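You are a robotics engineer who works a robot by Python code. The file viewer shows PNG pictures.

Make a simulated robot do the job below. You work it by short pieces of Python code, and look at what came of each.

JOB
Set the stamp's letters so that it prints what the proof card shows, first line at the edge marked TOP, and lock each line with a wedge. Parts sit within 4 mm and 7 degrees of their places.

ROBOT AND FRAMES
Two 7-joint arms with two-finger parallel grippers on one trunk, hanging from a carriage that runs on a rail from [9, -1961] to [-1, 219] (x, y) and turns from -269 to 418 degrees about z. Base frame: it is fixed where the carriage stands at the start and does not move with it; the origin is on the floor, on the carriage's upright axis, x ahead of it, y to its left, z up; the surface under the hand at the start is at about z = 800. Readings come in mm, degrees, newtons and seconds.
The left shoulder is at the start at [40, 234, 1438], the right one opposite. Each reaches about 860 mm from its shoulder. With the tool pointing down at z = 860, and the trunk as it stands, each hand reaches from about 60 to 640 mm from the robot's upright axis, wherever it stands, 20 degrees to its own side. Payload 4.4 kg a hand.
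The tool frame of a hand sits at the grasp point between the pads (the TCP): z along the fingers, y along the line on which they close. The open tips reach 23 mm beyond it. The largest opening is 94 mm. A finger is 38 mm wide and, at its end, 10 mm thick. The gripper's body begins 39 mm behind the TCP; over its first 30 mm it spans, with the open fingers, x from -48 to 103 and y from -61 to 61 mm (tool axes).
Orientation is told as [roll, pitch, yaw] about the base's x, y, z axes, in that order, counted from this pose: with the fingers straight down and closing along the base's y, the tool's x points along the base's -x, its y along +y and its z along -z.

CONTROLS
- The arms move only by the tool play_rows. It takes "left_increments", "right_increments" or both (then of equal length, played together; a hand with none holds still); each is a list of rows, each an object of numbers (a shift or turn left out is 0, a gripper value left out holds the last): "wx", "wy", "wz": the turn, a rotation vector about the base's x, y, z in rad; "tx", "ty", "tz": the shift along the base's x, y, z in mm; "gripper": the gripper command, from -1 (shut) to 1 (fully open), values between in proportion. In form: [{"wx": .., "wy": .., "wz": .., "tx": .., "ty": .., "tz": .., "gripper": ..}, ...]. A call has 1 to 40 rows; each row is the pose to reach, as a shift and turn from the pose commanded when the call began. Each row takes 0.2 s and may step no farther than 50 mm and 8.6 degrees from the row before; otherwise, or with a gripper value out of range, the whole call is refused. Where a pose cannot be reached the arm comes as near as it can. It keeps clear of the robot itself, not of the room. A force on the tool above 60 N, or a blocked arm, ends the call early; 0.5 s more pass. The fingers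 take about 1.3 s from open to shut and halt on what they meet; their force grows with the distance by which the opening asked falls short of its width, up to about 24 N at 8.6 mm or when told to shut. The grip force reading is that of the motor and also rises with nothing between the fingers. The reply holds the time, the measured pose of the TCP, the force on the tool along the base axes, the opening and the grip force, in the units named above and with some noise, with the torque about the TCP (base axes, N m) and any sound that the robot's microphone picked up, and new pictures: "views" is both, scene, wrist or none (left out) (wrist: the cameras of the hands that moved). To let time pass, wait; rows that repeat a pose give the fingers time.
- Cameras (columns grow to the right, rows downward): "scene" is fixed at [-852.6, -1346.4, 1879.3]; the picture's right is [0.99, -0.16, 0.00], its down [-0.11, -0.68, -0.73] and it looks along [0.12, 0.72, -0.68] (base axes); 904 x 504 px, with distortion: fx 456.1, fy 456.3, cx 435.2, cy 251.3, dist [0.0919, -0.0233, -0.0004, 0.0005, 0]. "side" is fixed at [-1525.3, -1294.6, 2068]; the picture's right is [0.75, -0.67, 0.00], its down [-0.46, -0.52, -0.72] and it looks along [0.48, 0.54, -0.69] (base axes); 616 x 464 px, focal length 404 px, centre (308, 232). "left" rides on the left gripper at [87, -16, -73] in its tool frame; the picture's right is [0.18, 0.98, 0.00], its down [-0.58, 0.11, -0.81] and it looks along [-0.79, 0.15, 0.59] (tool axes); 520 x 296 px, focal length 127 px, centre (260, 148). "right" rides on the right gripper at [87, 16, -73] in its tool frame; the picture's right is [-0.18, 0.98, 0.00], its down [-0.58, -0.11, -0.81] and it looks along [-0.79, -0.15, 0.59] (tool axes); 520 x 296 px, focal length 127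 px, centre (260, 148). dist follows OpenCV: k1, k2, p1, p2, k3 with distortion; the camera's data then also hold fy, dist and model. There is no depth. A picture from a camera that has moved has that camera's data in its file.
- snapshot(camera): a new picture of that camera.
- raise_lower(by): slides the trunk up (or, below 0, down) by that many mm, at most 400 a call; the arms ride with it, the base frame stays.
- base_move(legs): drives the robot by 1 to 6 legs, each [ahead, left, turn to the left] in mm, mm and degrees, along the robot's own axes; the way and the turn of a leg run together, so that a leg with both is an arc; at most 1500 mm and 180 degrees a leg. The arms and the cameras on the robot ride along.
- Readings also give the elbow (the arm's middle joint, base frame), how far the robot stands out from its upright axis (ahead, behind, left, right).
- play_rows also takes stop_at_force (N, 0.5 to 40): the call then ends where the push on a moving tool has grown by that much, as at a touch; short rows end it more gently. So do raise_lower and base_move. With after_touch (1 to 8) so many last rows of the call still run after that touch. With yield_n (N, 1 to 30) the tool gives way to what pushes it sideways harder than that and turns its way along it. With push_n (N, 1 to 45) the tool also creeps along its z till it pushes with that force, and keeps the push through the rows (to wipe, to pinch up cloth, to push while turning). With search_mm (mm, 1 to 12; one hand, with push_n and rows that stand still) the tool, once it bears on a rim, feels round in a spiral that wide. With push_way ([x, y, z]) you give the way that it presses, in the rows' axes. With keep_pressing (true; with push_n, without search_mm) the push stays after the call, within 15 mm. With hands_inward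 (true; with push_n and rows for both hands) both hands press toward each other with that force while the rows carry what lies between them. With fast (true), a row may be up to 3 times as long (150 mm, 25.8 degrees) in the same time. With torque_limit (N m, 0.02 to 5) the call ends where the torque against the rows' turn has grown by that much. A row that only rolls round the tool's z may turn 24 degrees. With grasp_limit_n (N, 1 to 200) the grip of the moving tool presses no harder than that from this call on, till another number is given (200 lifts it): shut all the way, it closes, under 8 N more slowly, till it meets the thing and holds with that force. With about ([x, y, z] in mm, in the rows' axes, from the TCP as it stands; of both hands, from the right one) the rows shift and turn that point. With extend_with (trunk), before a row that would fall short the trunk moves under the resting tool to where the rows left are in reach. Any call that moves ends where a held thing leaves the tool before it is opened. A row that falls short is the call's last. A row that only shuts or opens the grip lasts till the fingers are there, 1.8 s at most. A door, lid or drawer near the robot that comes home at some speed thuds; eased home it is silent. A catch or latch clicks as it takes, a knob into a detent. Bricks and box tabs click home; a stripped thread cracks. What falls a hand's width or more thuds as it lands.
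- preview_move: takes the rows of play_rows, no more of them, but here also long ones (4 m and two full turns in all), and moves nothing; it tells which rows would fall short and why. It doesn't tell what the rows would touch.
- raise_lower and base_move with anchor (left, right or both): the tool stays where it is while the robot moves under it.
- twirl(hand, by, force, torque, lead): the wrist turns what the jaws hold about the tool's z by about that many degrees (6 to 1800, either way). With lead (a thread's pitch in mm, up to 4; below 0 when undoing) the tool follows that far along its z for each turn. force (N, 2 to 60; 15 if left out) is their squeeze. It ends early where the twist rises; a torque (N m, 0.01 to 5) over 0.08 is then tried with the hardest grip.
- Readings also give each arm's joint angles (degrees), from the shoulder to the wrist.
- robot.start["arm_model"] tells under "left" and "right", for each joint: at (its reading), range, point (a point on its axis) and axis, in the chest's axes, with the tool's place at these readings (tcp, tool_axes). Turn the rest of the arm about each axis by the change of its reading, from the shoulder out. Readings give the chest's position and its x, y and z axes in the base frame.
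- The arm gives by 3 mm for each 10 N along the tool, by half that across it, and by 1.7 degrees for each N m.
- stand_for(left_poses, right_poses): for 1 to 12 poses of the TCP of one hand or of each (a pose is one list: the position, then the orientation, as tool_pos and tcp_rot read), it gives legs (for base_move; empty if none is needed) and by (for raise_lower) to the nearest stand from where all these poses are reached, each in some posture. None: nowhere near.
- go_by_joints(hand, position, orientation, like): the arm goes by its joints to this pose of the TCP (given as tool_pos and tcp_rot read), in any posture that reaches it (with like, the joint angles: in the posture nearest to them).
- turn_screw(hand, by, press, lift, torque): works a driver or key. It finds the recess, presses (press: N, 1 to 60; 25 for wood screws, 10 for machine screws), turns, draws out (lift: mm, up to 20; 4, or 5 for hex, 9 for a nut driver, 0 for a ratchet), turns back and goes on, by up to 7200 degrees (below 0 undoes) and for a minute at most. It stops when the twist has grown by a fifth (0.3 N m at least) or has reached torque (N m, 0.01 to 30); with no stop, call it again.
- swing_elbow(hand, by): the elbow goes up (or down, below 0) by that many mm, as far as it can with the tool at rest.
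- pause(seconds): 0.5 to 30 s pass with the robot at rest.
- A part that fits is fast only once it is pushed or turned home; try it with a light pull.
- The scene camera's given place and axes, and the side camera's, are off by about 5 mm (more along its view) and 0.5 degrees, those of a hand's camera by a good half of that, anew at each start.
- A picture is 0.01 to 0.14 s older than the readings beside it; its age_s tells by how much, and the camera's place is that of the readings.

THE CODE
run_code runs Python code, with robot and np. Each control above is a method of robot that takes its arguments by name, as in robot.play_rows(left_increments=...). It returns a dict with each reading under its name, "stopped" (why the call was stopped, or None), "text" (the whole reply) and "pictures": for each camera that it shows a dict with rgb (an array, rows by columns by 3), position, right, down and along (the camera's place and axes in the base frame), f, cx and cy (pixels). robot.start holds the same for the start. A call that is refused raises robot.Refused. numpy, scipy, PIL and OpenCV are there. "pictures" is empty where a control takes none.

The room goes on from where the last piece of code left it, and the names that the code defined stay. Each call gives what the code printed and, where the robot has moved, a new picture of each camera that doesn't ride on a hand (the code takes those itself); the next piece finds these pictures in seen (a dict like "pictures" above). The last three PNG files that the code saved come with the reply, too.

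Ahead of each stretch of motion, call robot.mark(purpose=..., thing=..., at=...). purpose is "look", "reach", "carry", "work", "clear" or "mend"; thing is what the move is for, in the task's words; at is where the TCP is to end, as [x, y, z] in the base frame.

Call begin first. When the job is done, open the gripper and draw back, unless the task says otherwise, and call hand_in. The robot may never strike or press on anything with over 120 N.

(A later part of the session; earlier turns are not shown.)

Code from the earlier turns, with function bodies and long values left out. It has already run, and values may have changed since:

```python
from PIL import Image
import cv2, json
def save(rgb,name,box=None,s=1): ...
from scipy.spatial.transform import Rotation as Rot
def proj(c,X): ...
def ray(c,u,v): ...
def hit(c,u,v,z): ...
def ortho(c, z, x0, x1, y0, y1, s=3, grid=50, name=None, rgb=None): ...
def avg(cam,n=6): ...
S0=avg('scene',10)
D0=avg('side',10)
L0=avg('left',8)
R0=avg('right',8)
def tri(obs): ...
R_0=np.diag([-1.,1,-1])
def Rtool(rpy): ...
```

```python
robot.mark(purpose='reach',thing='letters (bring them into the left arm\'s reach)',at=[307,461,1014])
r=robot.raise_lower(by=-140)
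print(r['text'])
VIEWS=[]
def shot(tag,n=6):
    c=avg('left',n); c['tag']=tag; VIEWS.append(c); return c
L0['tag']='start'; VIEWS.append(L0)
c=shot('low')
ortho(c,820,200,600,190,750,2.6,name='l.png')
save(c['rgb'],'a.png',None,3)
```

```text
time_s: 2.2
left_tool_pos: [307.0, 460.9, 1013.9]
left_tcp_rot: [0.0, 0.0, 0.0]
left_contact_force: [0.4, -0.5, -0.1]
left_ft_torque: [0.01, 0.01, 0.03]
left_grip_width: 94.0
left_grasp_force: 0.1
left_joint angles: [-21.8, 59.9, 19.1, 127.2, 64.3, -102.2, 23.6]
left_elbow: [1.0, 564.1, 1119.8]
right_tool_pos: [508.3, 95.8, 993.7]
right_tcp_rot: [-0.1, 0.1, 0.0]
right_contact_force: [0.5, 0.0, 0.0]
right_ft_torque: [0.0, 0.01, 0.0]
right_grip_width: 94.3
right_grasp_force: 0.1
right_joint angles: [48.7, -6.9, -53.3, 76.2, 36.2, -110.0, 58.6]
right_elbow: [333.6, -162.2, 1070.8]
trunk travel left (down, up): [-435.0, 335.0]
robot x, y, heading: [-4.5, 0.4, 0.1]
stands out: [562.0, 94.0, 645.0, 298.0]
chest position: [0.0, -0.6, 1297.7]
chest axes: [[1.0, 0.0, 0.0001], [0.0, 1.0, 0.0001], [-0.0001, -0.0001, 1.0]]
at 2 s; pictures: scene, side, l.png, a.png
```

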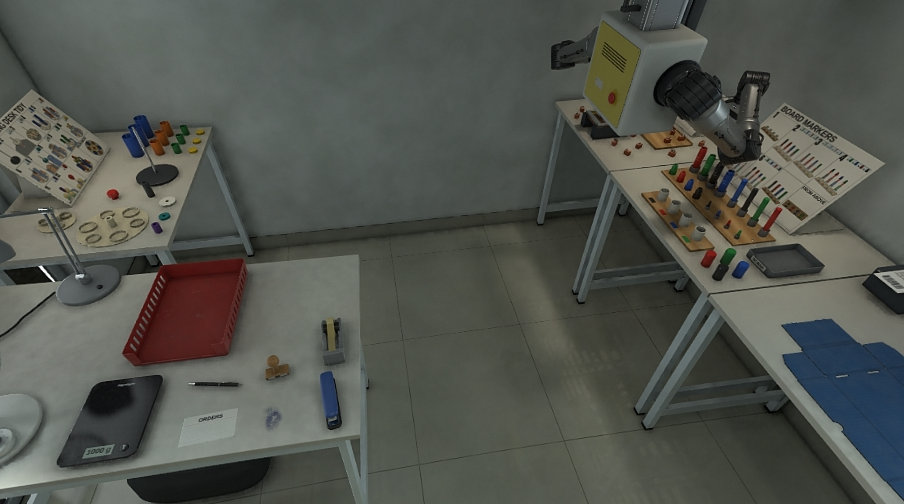

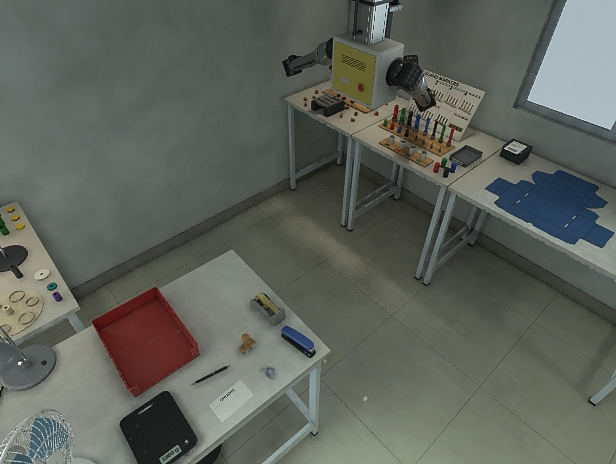

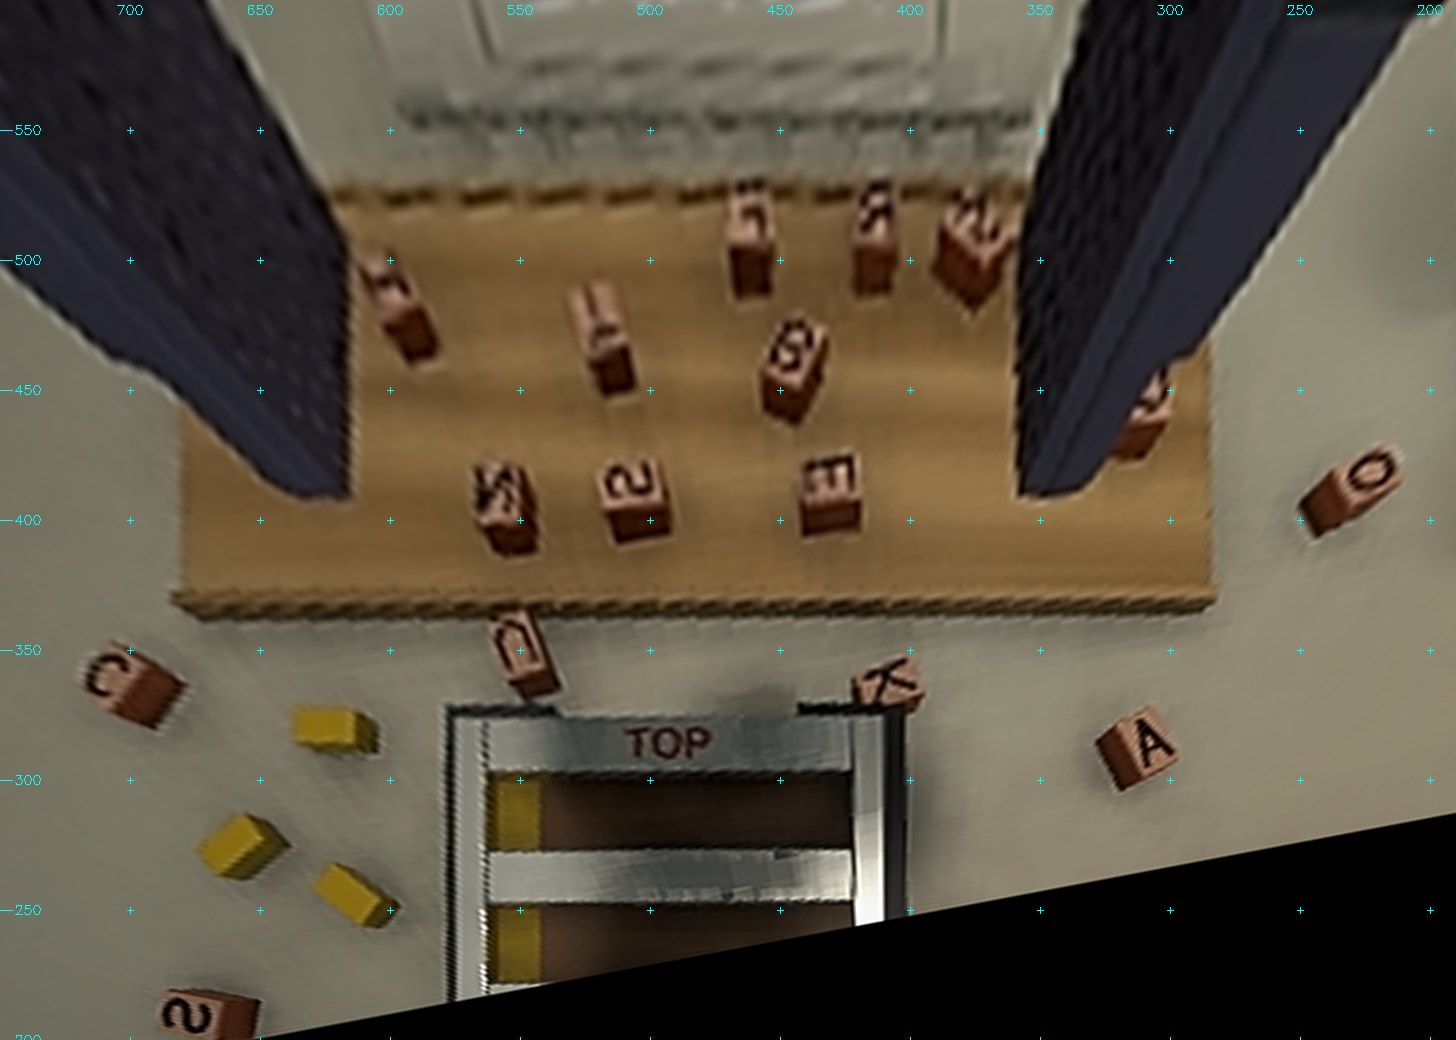

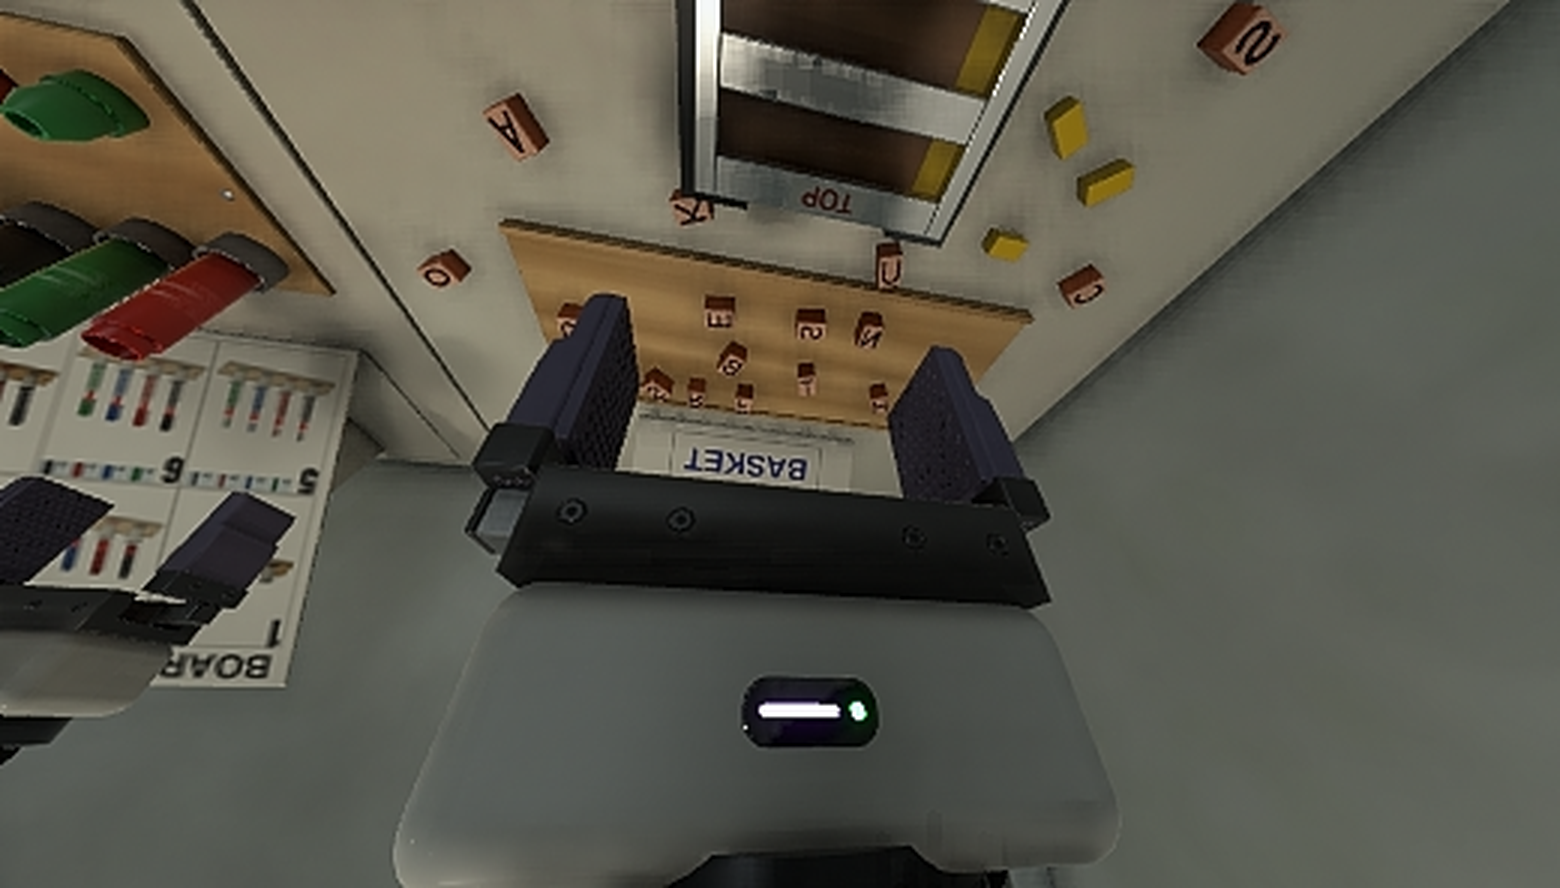

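```python
CMD={'p':np.array([307.0,460.9,1013.9]),'e':np.array([0.,0,0]),'g':1.0}
LAST=[r]; LOG=[]
def gcmd(w): return float(np.clip(w/47.0-1,-1,1))
def Reul(e): return Rot.from_euler('xyz',e,degrees=True)
def mkrows(Q,G):
    R0=Reul(CMD['e']); rows=[]; prev=np.zeros(3)
    for q,g in zip(Q,G):
        w=(Reul(q[3:])*R0.inv()).as_rotvec(); n=np.linalg.norm(w)
        if n>1e-6:
            alt=w*(n-2*np.pi)/n
            if np.linalg.norm(alt-prev)<np.linalg.norm(w-prev): w=alt
        prev=w; t=q[:3]-CMD['p']
        rows.append(dict(tx=float(t[0]),ty=float(t[1]),tz=float(t[2]),wx=float(w[0]),wy=float(w[1]),wz=float(w[2]),gripper=float(g)))
    return rows
def path(wps,v=42.,w=8.2,blend=25.,acc=2,hold=0):
    # wps: list of 6-vectors; smooth rounded path sampled per row
    pts=[np.r_[CMD['p'],CMD['e']]]+[np.array(q,float) for q in wps]
    def dist(a,b): return max(np.linalg.norm(a[:3]-b[:3])/v,np.degrees((Reul(a[3:])*Reul(b[3:]).inv()).magnitude())/w if np.abs(a[3:]-b[3:]).max()<20 else np.linalg.norm(a[3:]-b[3:])/w)
    dense=[pts[0]]
    for i in range(1,len(pts)):
        a,b=pts[i-1],pts[i]
        if i<len(pts)-1:
            c=pts[i+1]; la=np.linalg.norm((b-a)[:3])+1e-6; lb=np.linalg.norm((c-b)[:3])+1e-6
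            p0=b+(a-b)*min(.45,blend/la); p1=b+(c-b)*min(.45,blend/lb)
            s=dense[-1]
            dense+= [s+(p0-s)*t for t in np.linspace(0,1,30)[1:]]
            dense+= [(1-t)**2*p0+2*t*(1-t)*b+t*t*p1 for t in np.linspace(0,1,12)[1:]]
        else:
            s=dense[-1]; dense+=[s+(b-s)*t for t in np.linspace(0,1,30)[1:]]
    dense=np.array(dense); S=np.r_[0,np.cumsum([dist(dense[i],dense[i+1])+1e-9 for i in range(len(dense)-1)])]
    n=1
    while True:
        k=np.arange(1,n+1); st=np.minimum(1,np.minimum(k,n+1-k)/(acc+1.))
        if st.sum()>=S[-1]: break
        n+=1
    s=np.cumsum(st)/st.sum()*S[-1]
    Q=np.stack([np.interp(s,S,dense[:,j]) for j in range(6)],1)
    if hold: Q=np.vstack([Q]+[Q[-1:]]*hold)
    return Q
def brief(r):
    print('t',r['time_s'],'pos',r['left_tool_pos'],'rot',r['left_tcp_rot'],'F',r['left_contact_force'],'T',r['left_ft_torque'],'w',r['left_grip_width'],'gf',r['left_grasp_force'],'STOP' if r['stopped'] else '',r['stopped'] or '')
    for k in r:
        if 'sound' in k or 'mean' in k or 'heard' in k: print('   ',k,r[k])
def play(Q,G,quiet=False,**kw):
    r=None
    for i in range(0,len(Q),40):
        q=Q[i:i+40]; g=G[i:i+40]
        r=robot.play_rows(left_increments=mkrows(q,g),**kw); LAST[0]=r; LOG.append({k:v for k,v in r.items() if k!='pictures'})
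        if r['stopped']:
            CMD['p']=np.array(r['left_tool_pos'],float)
            e=np.array(r['left_tcp_rot'],float); j=np.argmin(np.linalg.norm(q[:,:3]-CMD['p'],axis=1)); 
            CMD['e']=q[j,3:].copy(); CMD['g']=g[j]; break
        CMD['p']=q[-1,:3].copy(); CMD['e']=q[-1,3:].copy(); CMD['g']=g[-1]
    if not quiet: brief(r)
    return r
def go(wps,width=None,gfrom=0.0,v=42.,blend=25.,acc=2,hold=0,preview=False,quiet=False,**kw):
    Q=path(wps,v=v,blend=blend,acc=acc,hold=hold)
    G=np.full(len(Q),CMD['g'])
    if width is not None: G[int(gfrom*len(Q)):]=gcmd(width)
    if preview:
        print(len(Q),'rows:',robot.preview_move(left_increments=mkrows(Q[:40],G[:40]))['text']); return
    return play(Q,G,quiet=quiet,**kw)
go([[222,485,975,0,0,0]],preview=True)
robot.mark(purpose='look',thing='stamp holder and its three lines',at=[222,485,975])
r=go([[222,485,975,0,0,0]])
print(r['text'])
c=shot('holder0')
ortho(c,822,130,400,190,750,2.6,name='l.png')
save(c['rgb'],'a.png',None,3)
ortho(c,872,140,330,390,580,6,grid=20,name='b.png')
```

```text
5 rows: every row is in reach
t 3.8 pos [222.1, 484.1, 973.2] rot [0.0, 0.0, 0.0] F [0.1, -0.3, 0.3] T [0.01, 0.01, -0.01] w 94.0 gf 0.0  
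time_s: 3.8
left_tool_pos: [222.1, 484.1, 973.2]
left_tcp_rot: [0.0, 0.0, 0.0]
left_contact_force: [0.1, -0.3, 0.3]
left_ft_torque: [0.01, 0.01, -0.01]
left_grip_width: 94.0
left_grasp_force: 0.0
left_joint angles: [-44.6, 49.9, 35.1, 131.3, 58.7, -96.1, 13.2]
left_elbow: [-99.5, 532.1, 1117.7]
right_tool_pos: [508.6, 95.0, 992.5]
right_tcp_rot: [-0.1, 0.1, 0.0]
right_contact_force: [-0.4, 0.2, 0.3]
right_ft_torque: [0.0, -0.01, 0.02]
right_grip_width: 94.3
right_grasp_force: 0.0
right_joint angles: [48.7, -6.9, -53.4, 76.1, 36.2, -109.9, 58.5]
right_elbow: [328.4, -164.8, 1069.8]
left joints allow a turn about the tool's z of: [190.0, -170.0]
trunk travel left (down, up): [-435.0, 335.0]
robot x, y, heading: [-4.5, 0.4, 0.1]
stands out: [562.0, 164.0, 609.0, 298.0]
chest position: [0.0, -0.7, 1297.8]
chest axes: [[1.0, 0.0, 0.0001], [0.0, 1.0, 0.0], [-0.0001, 0.0, 1.0]]
at 4 s; pictures: scene, side, l.png, a.png, b.png
```

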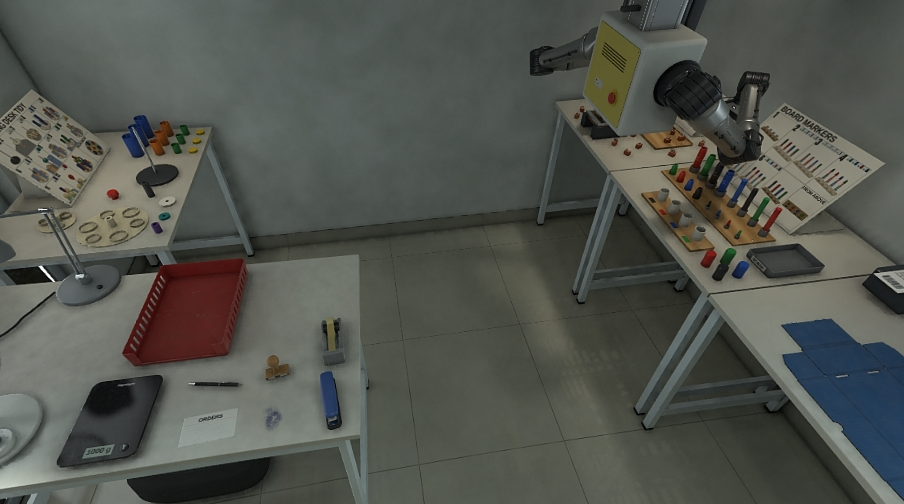

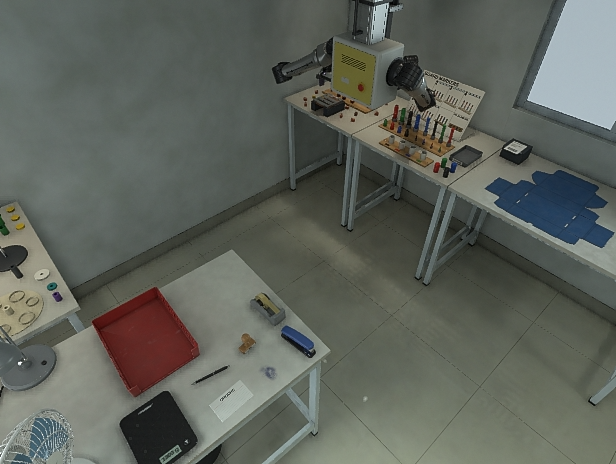

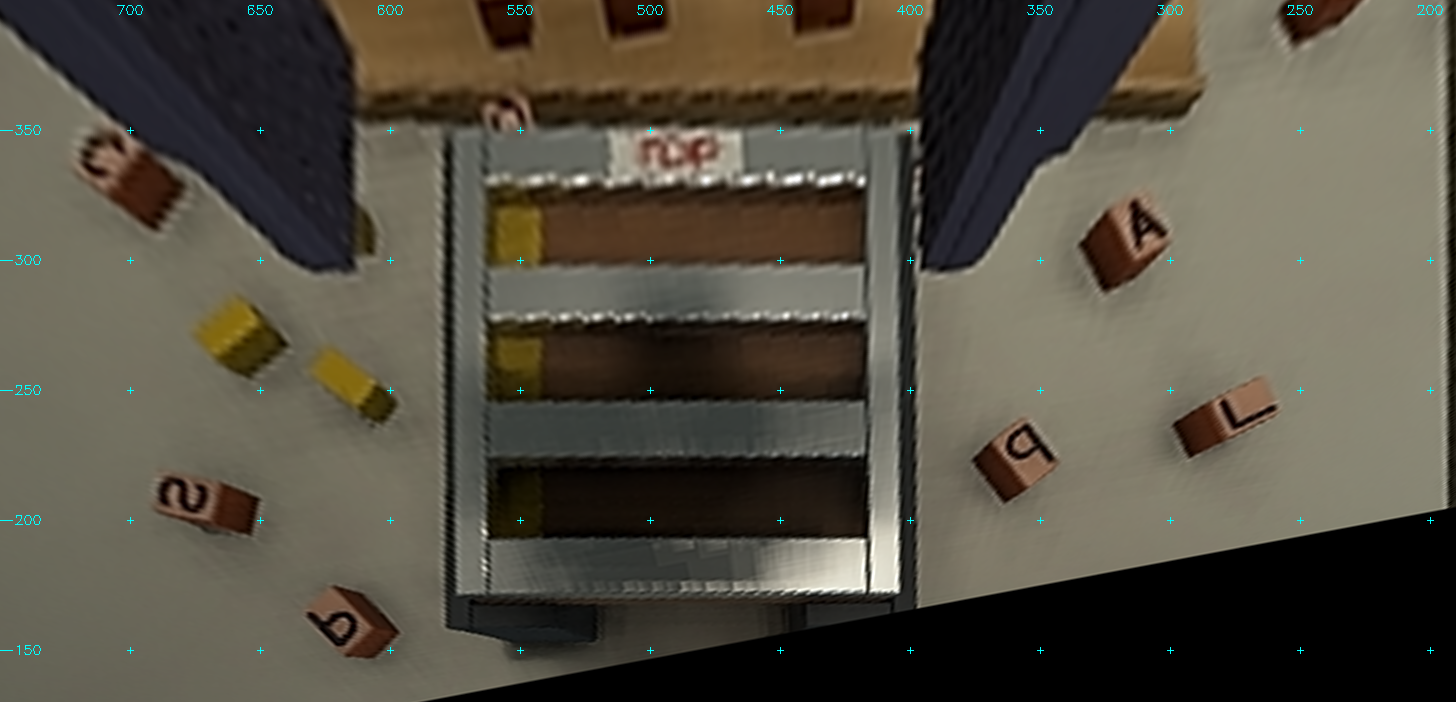

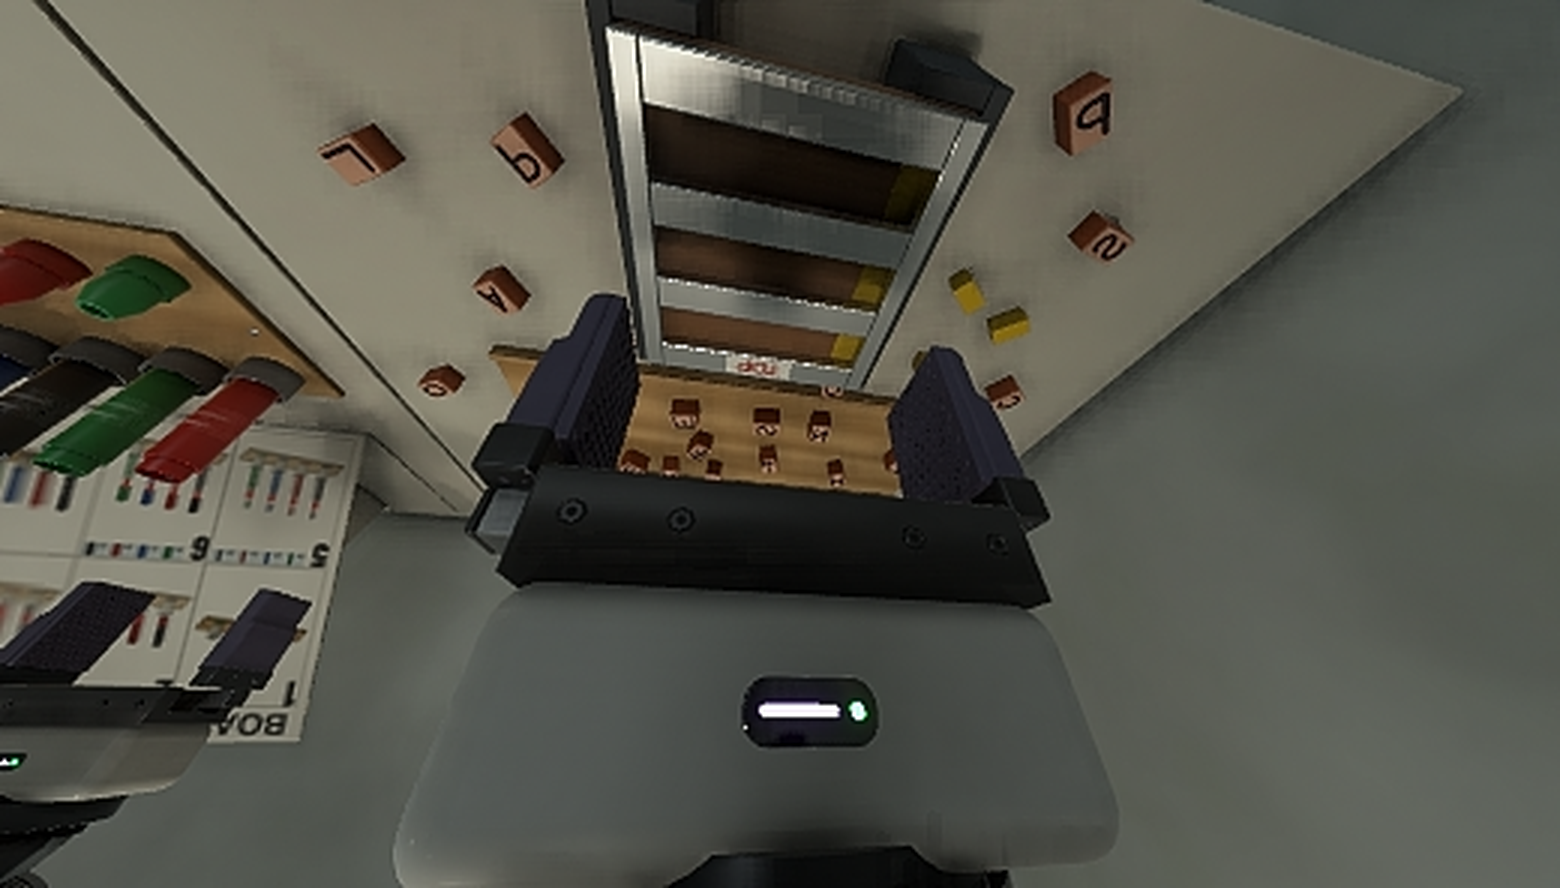

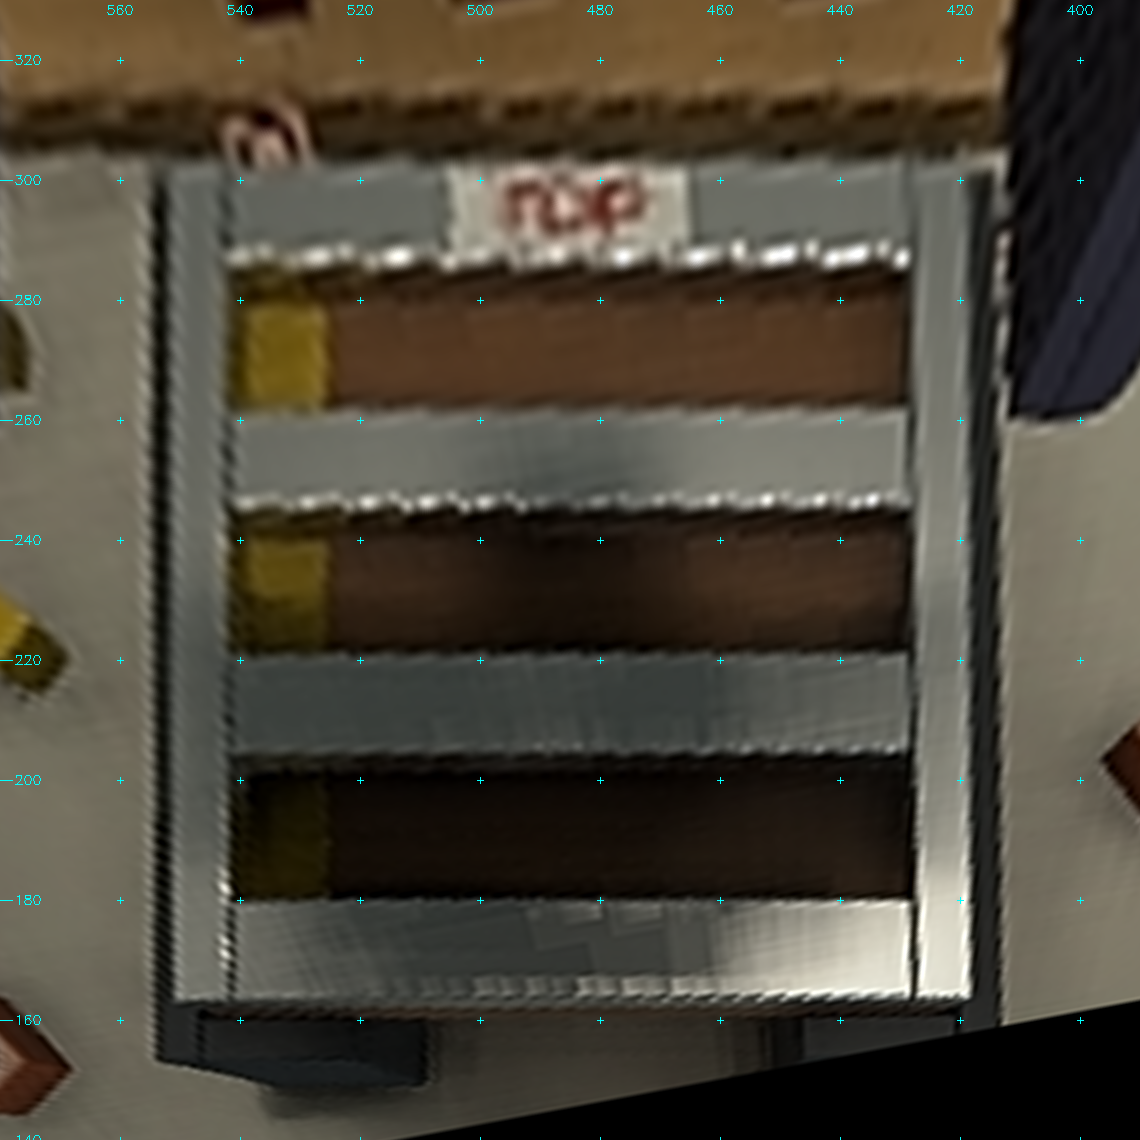

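```python
c=VIEWS[-1]
def toolpose(r): return np.array(r['left_tool_pos'],float), Rtool(r['left_tcp_rot'])
p,R=toolpose(LAST[0])
print('cam in tool',R.T@(c['position']-p),R.T@c['right'],R.T@c['down'],R.T@c['along'])
s=robot.snapshot(camera='left'); print(s['text'], s['taken'])
for i in range(3):
    q=robot.snapshot(camera='left')['pictures']['left']; print(q['position'],q['along'],q['age_s'])
def big(c,box,s):
    im=Image.fromarray(np.clip(c['rgb'],0,255).astype(np.uint8)).crop(box); return np.array(im.resize((im.width*s,im.height*s),Image.BICUBIC))
def drawpts(im,c,pts,box,s,col=(0,255,0),closed=True):
    uv=(proj(c,np.array(pts))-box[:2])*s
    cv2.polylines(im,[np.round(uv*16).astype(np.int32)],closed,col,1,cv2.LINE_AA,4)
box=(150,85,360,180)
cc=dict(c); cc['rgb']=255*(c['rgb']/255)**0.55
im=big(cc,box,7)
for sg in (-1,1):
    drawpts(im,c,[p+R@np.array(q) for q in [(19,47*sg,23),(-19,47*sg,23),(-19,47*sg,-23),(19,47*sg,-23)]],box,7)
    drawpts(im,c,[p+R@np.array(q) for q in [(19,47*sg,23),(19,57*sg,23)]],box,7)
Image.fromarray(im).save('a.png')
Image.fromarray(big(cc,box,7)).save('b.png')
```

```text
cam in tool [ 87.5 -15.9 -74.4] [ 1.852e-01  9.827e-01 -4.000e-04] [-0.5803  0.1091 -0.8071] [-0.7931  0.1496  0.5904]
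taken 
[ 134.6  468.2 1047.6] [ 0.7931  0.1496 -0.5904] 0.08
[ 134.6  468.2 1047.6] [ 0.7931  0.1496 -0.5904] 0.08
[ 134.6  468.2 1047.6] [ 0.7931  0.1496 -0.5904] 0.08
at 4 s; pictures: a.png, b.png
```

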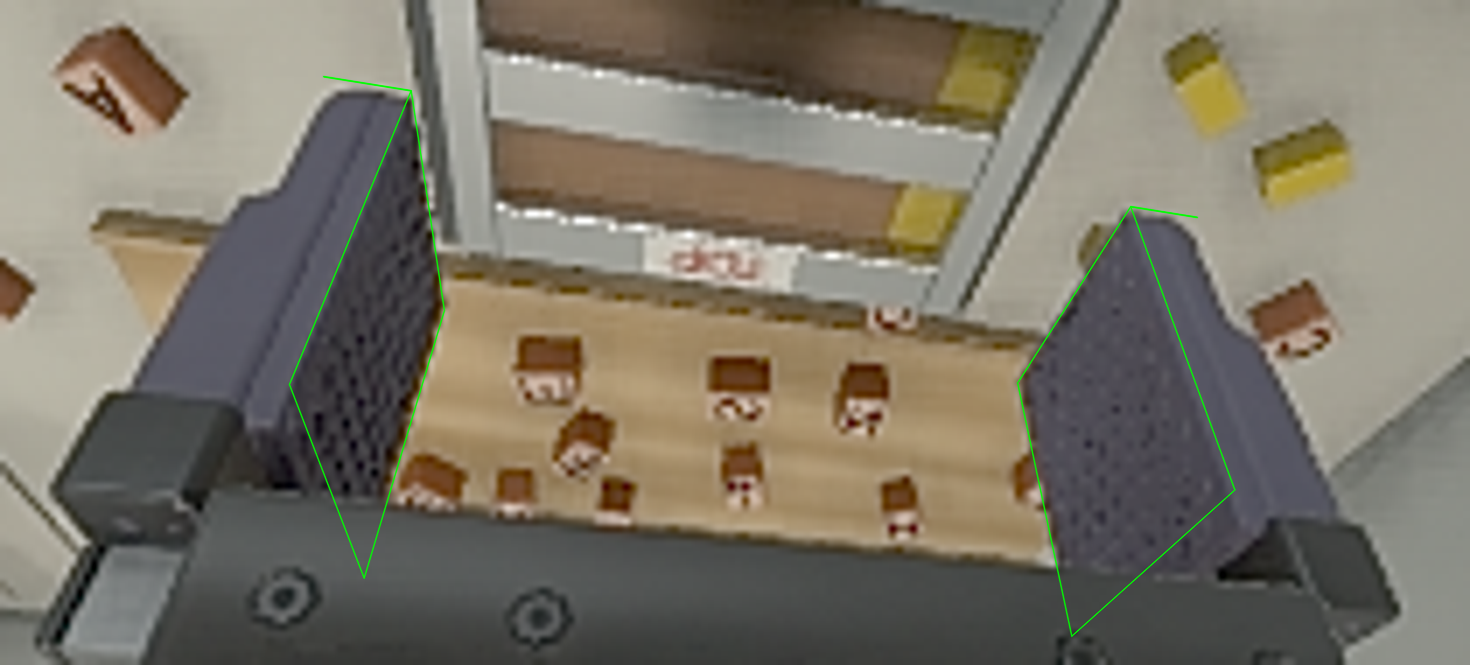

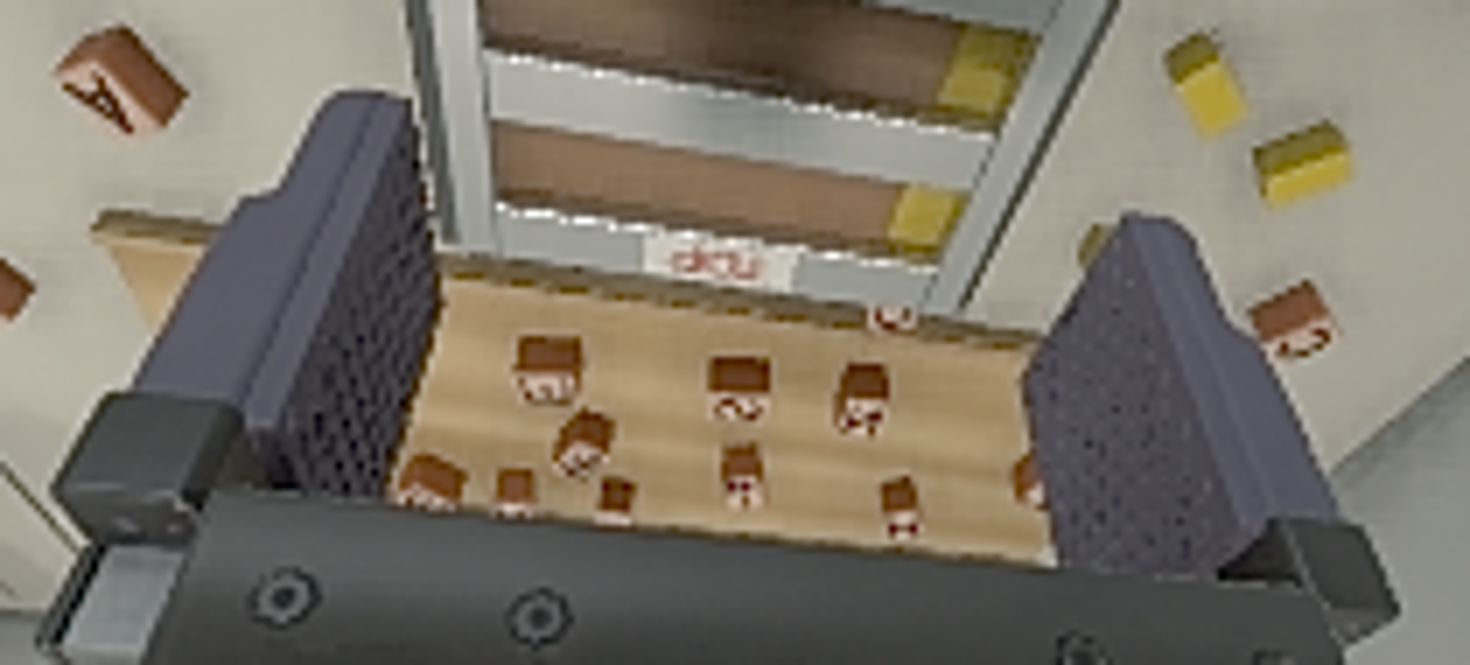

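```python
for v in VIEWS: print(v['tag'],v['position'],v['along'],v['right'])
robot.mark(purpose='reach',thing='letter S for line 1',at=[462,500,925])
r=go([[340,492,965,0,0,0],[462,500,925,0,0,0]],blend=60)
c=shot('tray0')
p,R=toolpose(r); print('cam in tool',R.T@(c['position']-p),R.T@c['right'],R.T@c['down'],R.T@c['along'])
ortho(c,828,370,620,200,750,2.8,name='l.png')
save(c['rgb'],'a.png',(60,0,460,170),4)
print(r['left_joint angles'],r['left_elbow'],r['chest position'])
```

```text
start [ 218.2  444.3 1227.3] [ 0.7923  0.1469 -0.5922] [-0.1822  0.9833  0.    ]
low [ 218.2  444.5 1086.8] [ 0.7931  0.1483 -0.5908] [-0.1851  0.9827 -0.0019]
holder0 [ 134.6  468.2 1047.6] [ 0.7931  0.1496 -0.5904] [-1.852e-01  9.827e-01  4.000e-04]
t 5.9 pos [461.5, 499.6, 924.2] rot [0.0, 0.1, 0.0] F [-0.8, 0.0, 0.0] T [-0.02, 0.03, 0.02] w 94.0 gf 0.1  
cam in tool [ 88.12779854 -15.9        -73.14629946] [1.84900242e-01 9.82800000e-01 2.27116718e-05] [-0.58109343  0.1093     -0.80641543] [-0.79253325  0.149       0.59131767]
[16.5, 52.3, -15.0, 89.8, 53.9, -94.4, 9.0] [137.8, 524.4, 1081.8] [-0.2, -0.6, 1297.8]
at 6 s; pictures: scene, side, l.png, a.png
```

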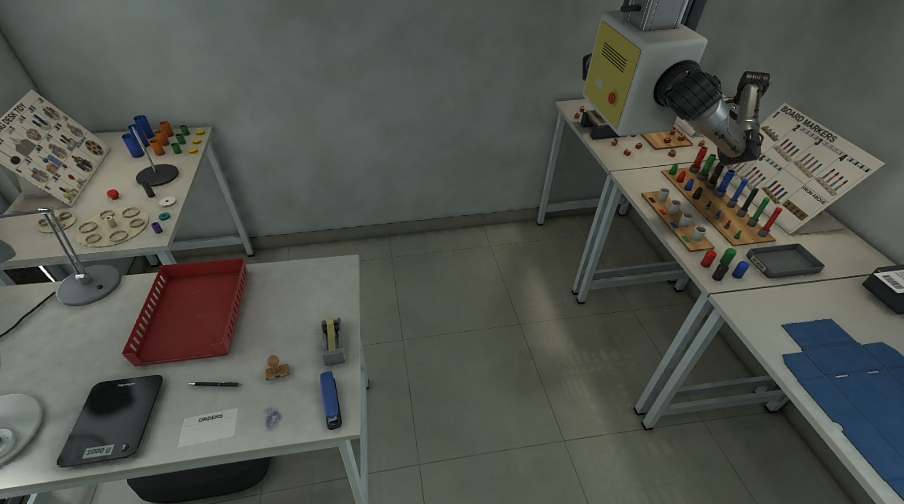

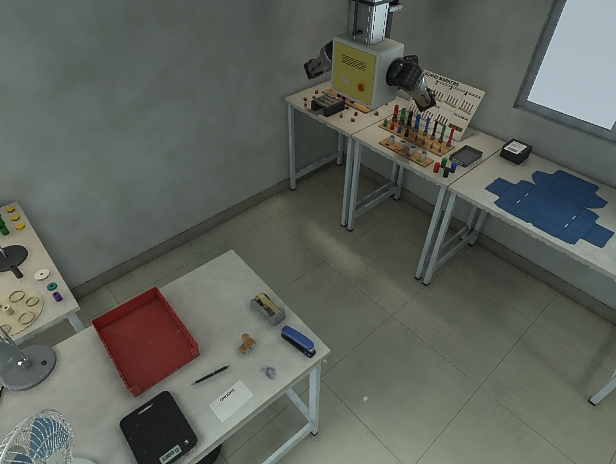

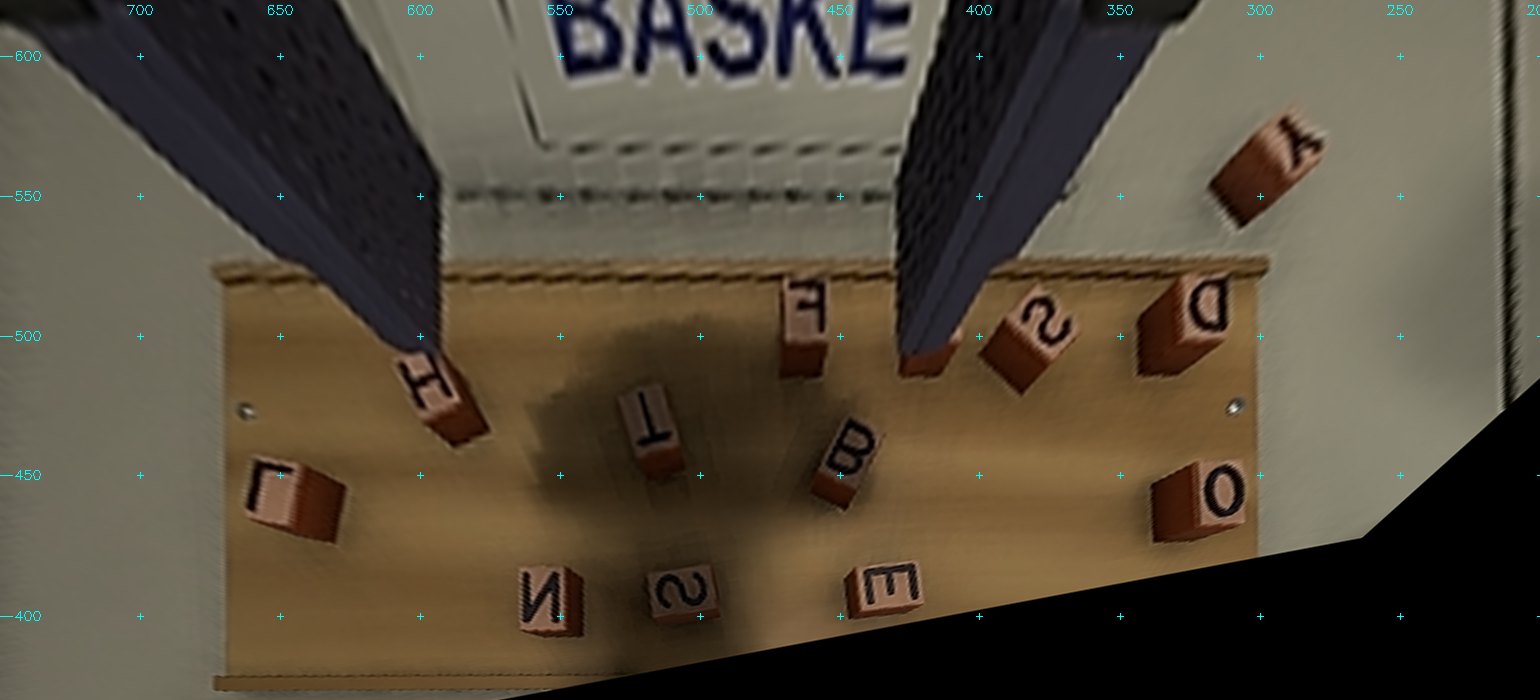

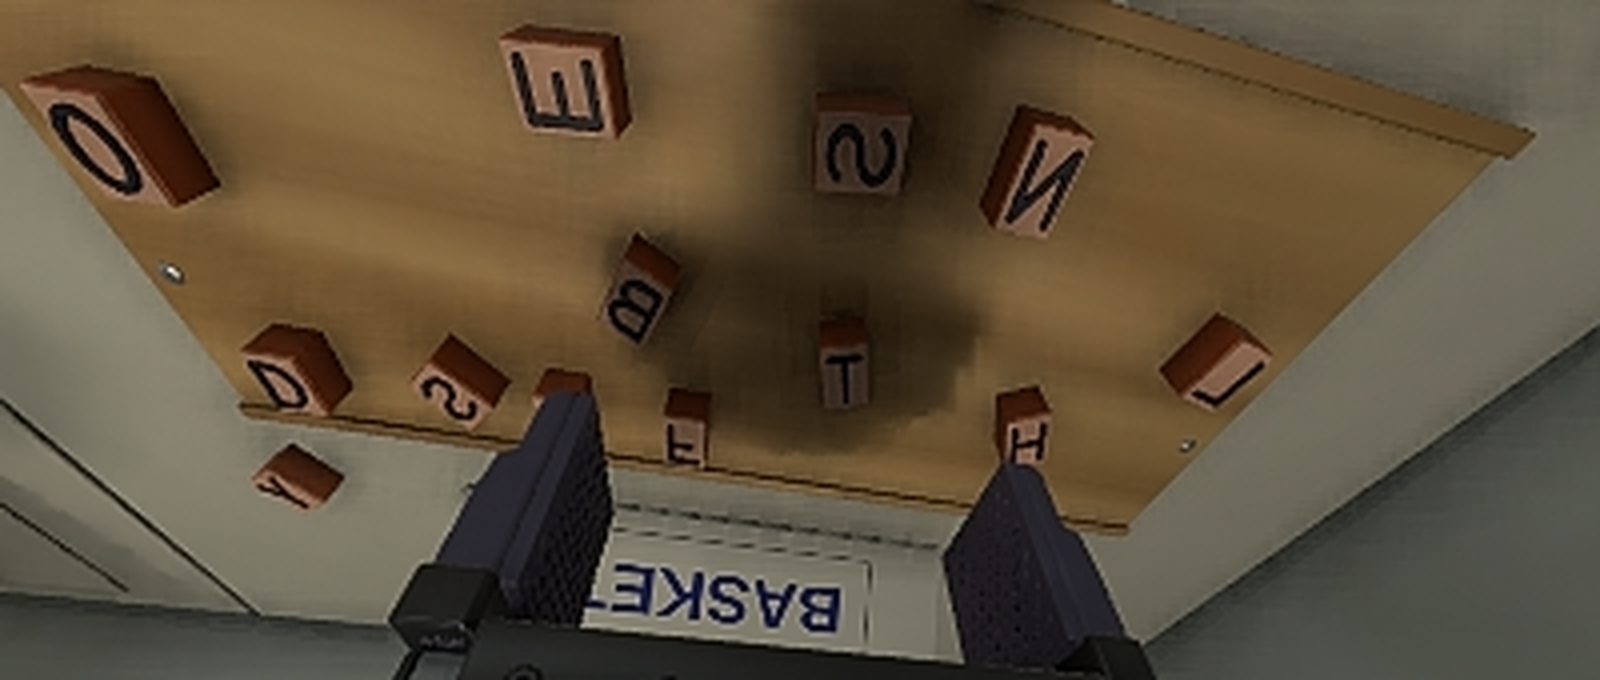

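```python
from scipy.optimize import least_squares
# letter: x,y,angle of glyph-up direction (deg from +x), on tray?
LET={'L1':[443,652,168,1],'H':[487,598,22,1],'N':[408,555,0,1],'T':[472,518,190,1],'S1':[410,507,98,1],'F':[510,463,0,1],'B':[460,445,-25,1],
'E':[412,432,95,1],'R':[513,412,0,1],'S3':[506,377,48,1],'D':[512,318,0,1],'O1':[445,313,2,1],
'Y':[578,275,130,0],'O2':[415,228,30,0],'A':[314,311,-58,0],'K':[340,407,112,0],'U':[352,551,195,0],'C':[338,710,-35,0],'S2':[210,680,82,0],'P1':[160,622,230,0],'P2':[229,354,40,0],'L2':[245,270,-65,0]}
DIM=dict(w=16.,h=22.,t=20.,z0=800.,z1=806.)
def boxpts(x,y,a,w,h,z0,z1):
    a=np.radians(a); u=np.array([np.cos(a),np.sin(a),0]); v=np.array([-np.sin(a),np.cos(a),0])
    b=[np.array([x,y,0])+u*h/2*i+v*w/2*j for i,j in ((1,1),(-1,1),(-1,-1),(1,-1))]
    return np.array([q+[0,0,z1] for q in b]+[q+[0,0,z0] for q in b])
FACES=[(0,1,2,3),(0,4,5,1),(1,5,6,2),(2,6,7,3),(3,7,4,0)]
def visfaces(c,B):
    m=B.mean(0); out=[]
    for i,f in enumerate(FACES):
        q=B[list(f)]; n=np.cross(q[1]-q[0],q[2]-q[1]); n/=np.linalg.norm(n)
        if n@(q.mean(0)-m)<0: n=-n
        if n@(c['position']-q.mean(0))>0: out.append(i)
    return out
def letbox(k,L=None,D=None):
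    l=LET[k] if L is None else L; D=D or DIM; z=D['z1'] if LET[k][3] else D['z0']
    return boxpts(l[0],l[1],l[2],D['w'],D['h'],z,z+D['t'])
def crop_overlay(c,Bs,size=260,gamma=0.7,half=None,extra=None):
    uv=proj(c,np.vstack(Bs)); m=(uv.min(0)+uv.max(0))/2; h=half or int((uv.max(0)-uv.min(0)).max()/2+5)
    box=(int(m[0]-h),int(m[1]-h),int(m[0]-h)+2*h,int(m[1]-h)+2*h); s=size/(2*h)
    im=Image.fromarray(np.clip(255*(np.clip(c['rgb'],0,255)/255)**gamma,0,255).astype(np.uint8)).crop(box).resize((size,size),Image.BICUBIC); im=np.array(im)
    for B in Bs:
        if len(B)==8:
            for i in visfaces(c,B): drawpts(im,c,B[list(FACES[i])],box,s)
        else: drawpts(im,c,B,box,s)
    return im
def sheet(ims,name,n=6):
    while len(ims)%n: ims=ims+[np.zeros_like(ims[0])]
    Image.fromarray(np.vstack([np.hstack(ims[i:i+n]) for i in range(0,len(ims),n)])).save(name)
def lab(im,t): cv2.putText(im,t,(4,16),0,0.5,(255,255,0),1,cv2.LINE_AA); return im
OBS=[(3,k) for k in ['L1','N','T','S1','F','B','E','S3','D','O1','Y']]+[(2,k) for k in ['A','S2','P1','P2','L2','O2']]+[(1,k) for k in ['A','C','O2','E','S1','N','B','T']]+[(0,k) for k in ['A','C','O2','O1','E']]
sheet([lab(crop_overlay(VIEWS[i],[letbox(k)]),'%s v%d'%(k,i)) for i,k in OBS],'a.png')
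```

```text
at 6 s; pictures: a.png
```

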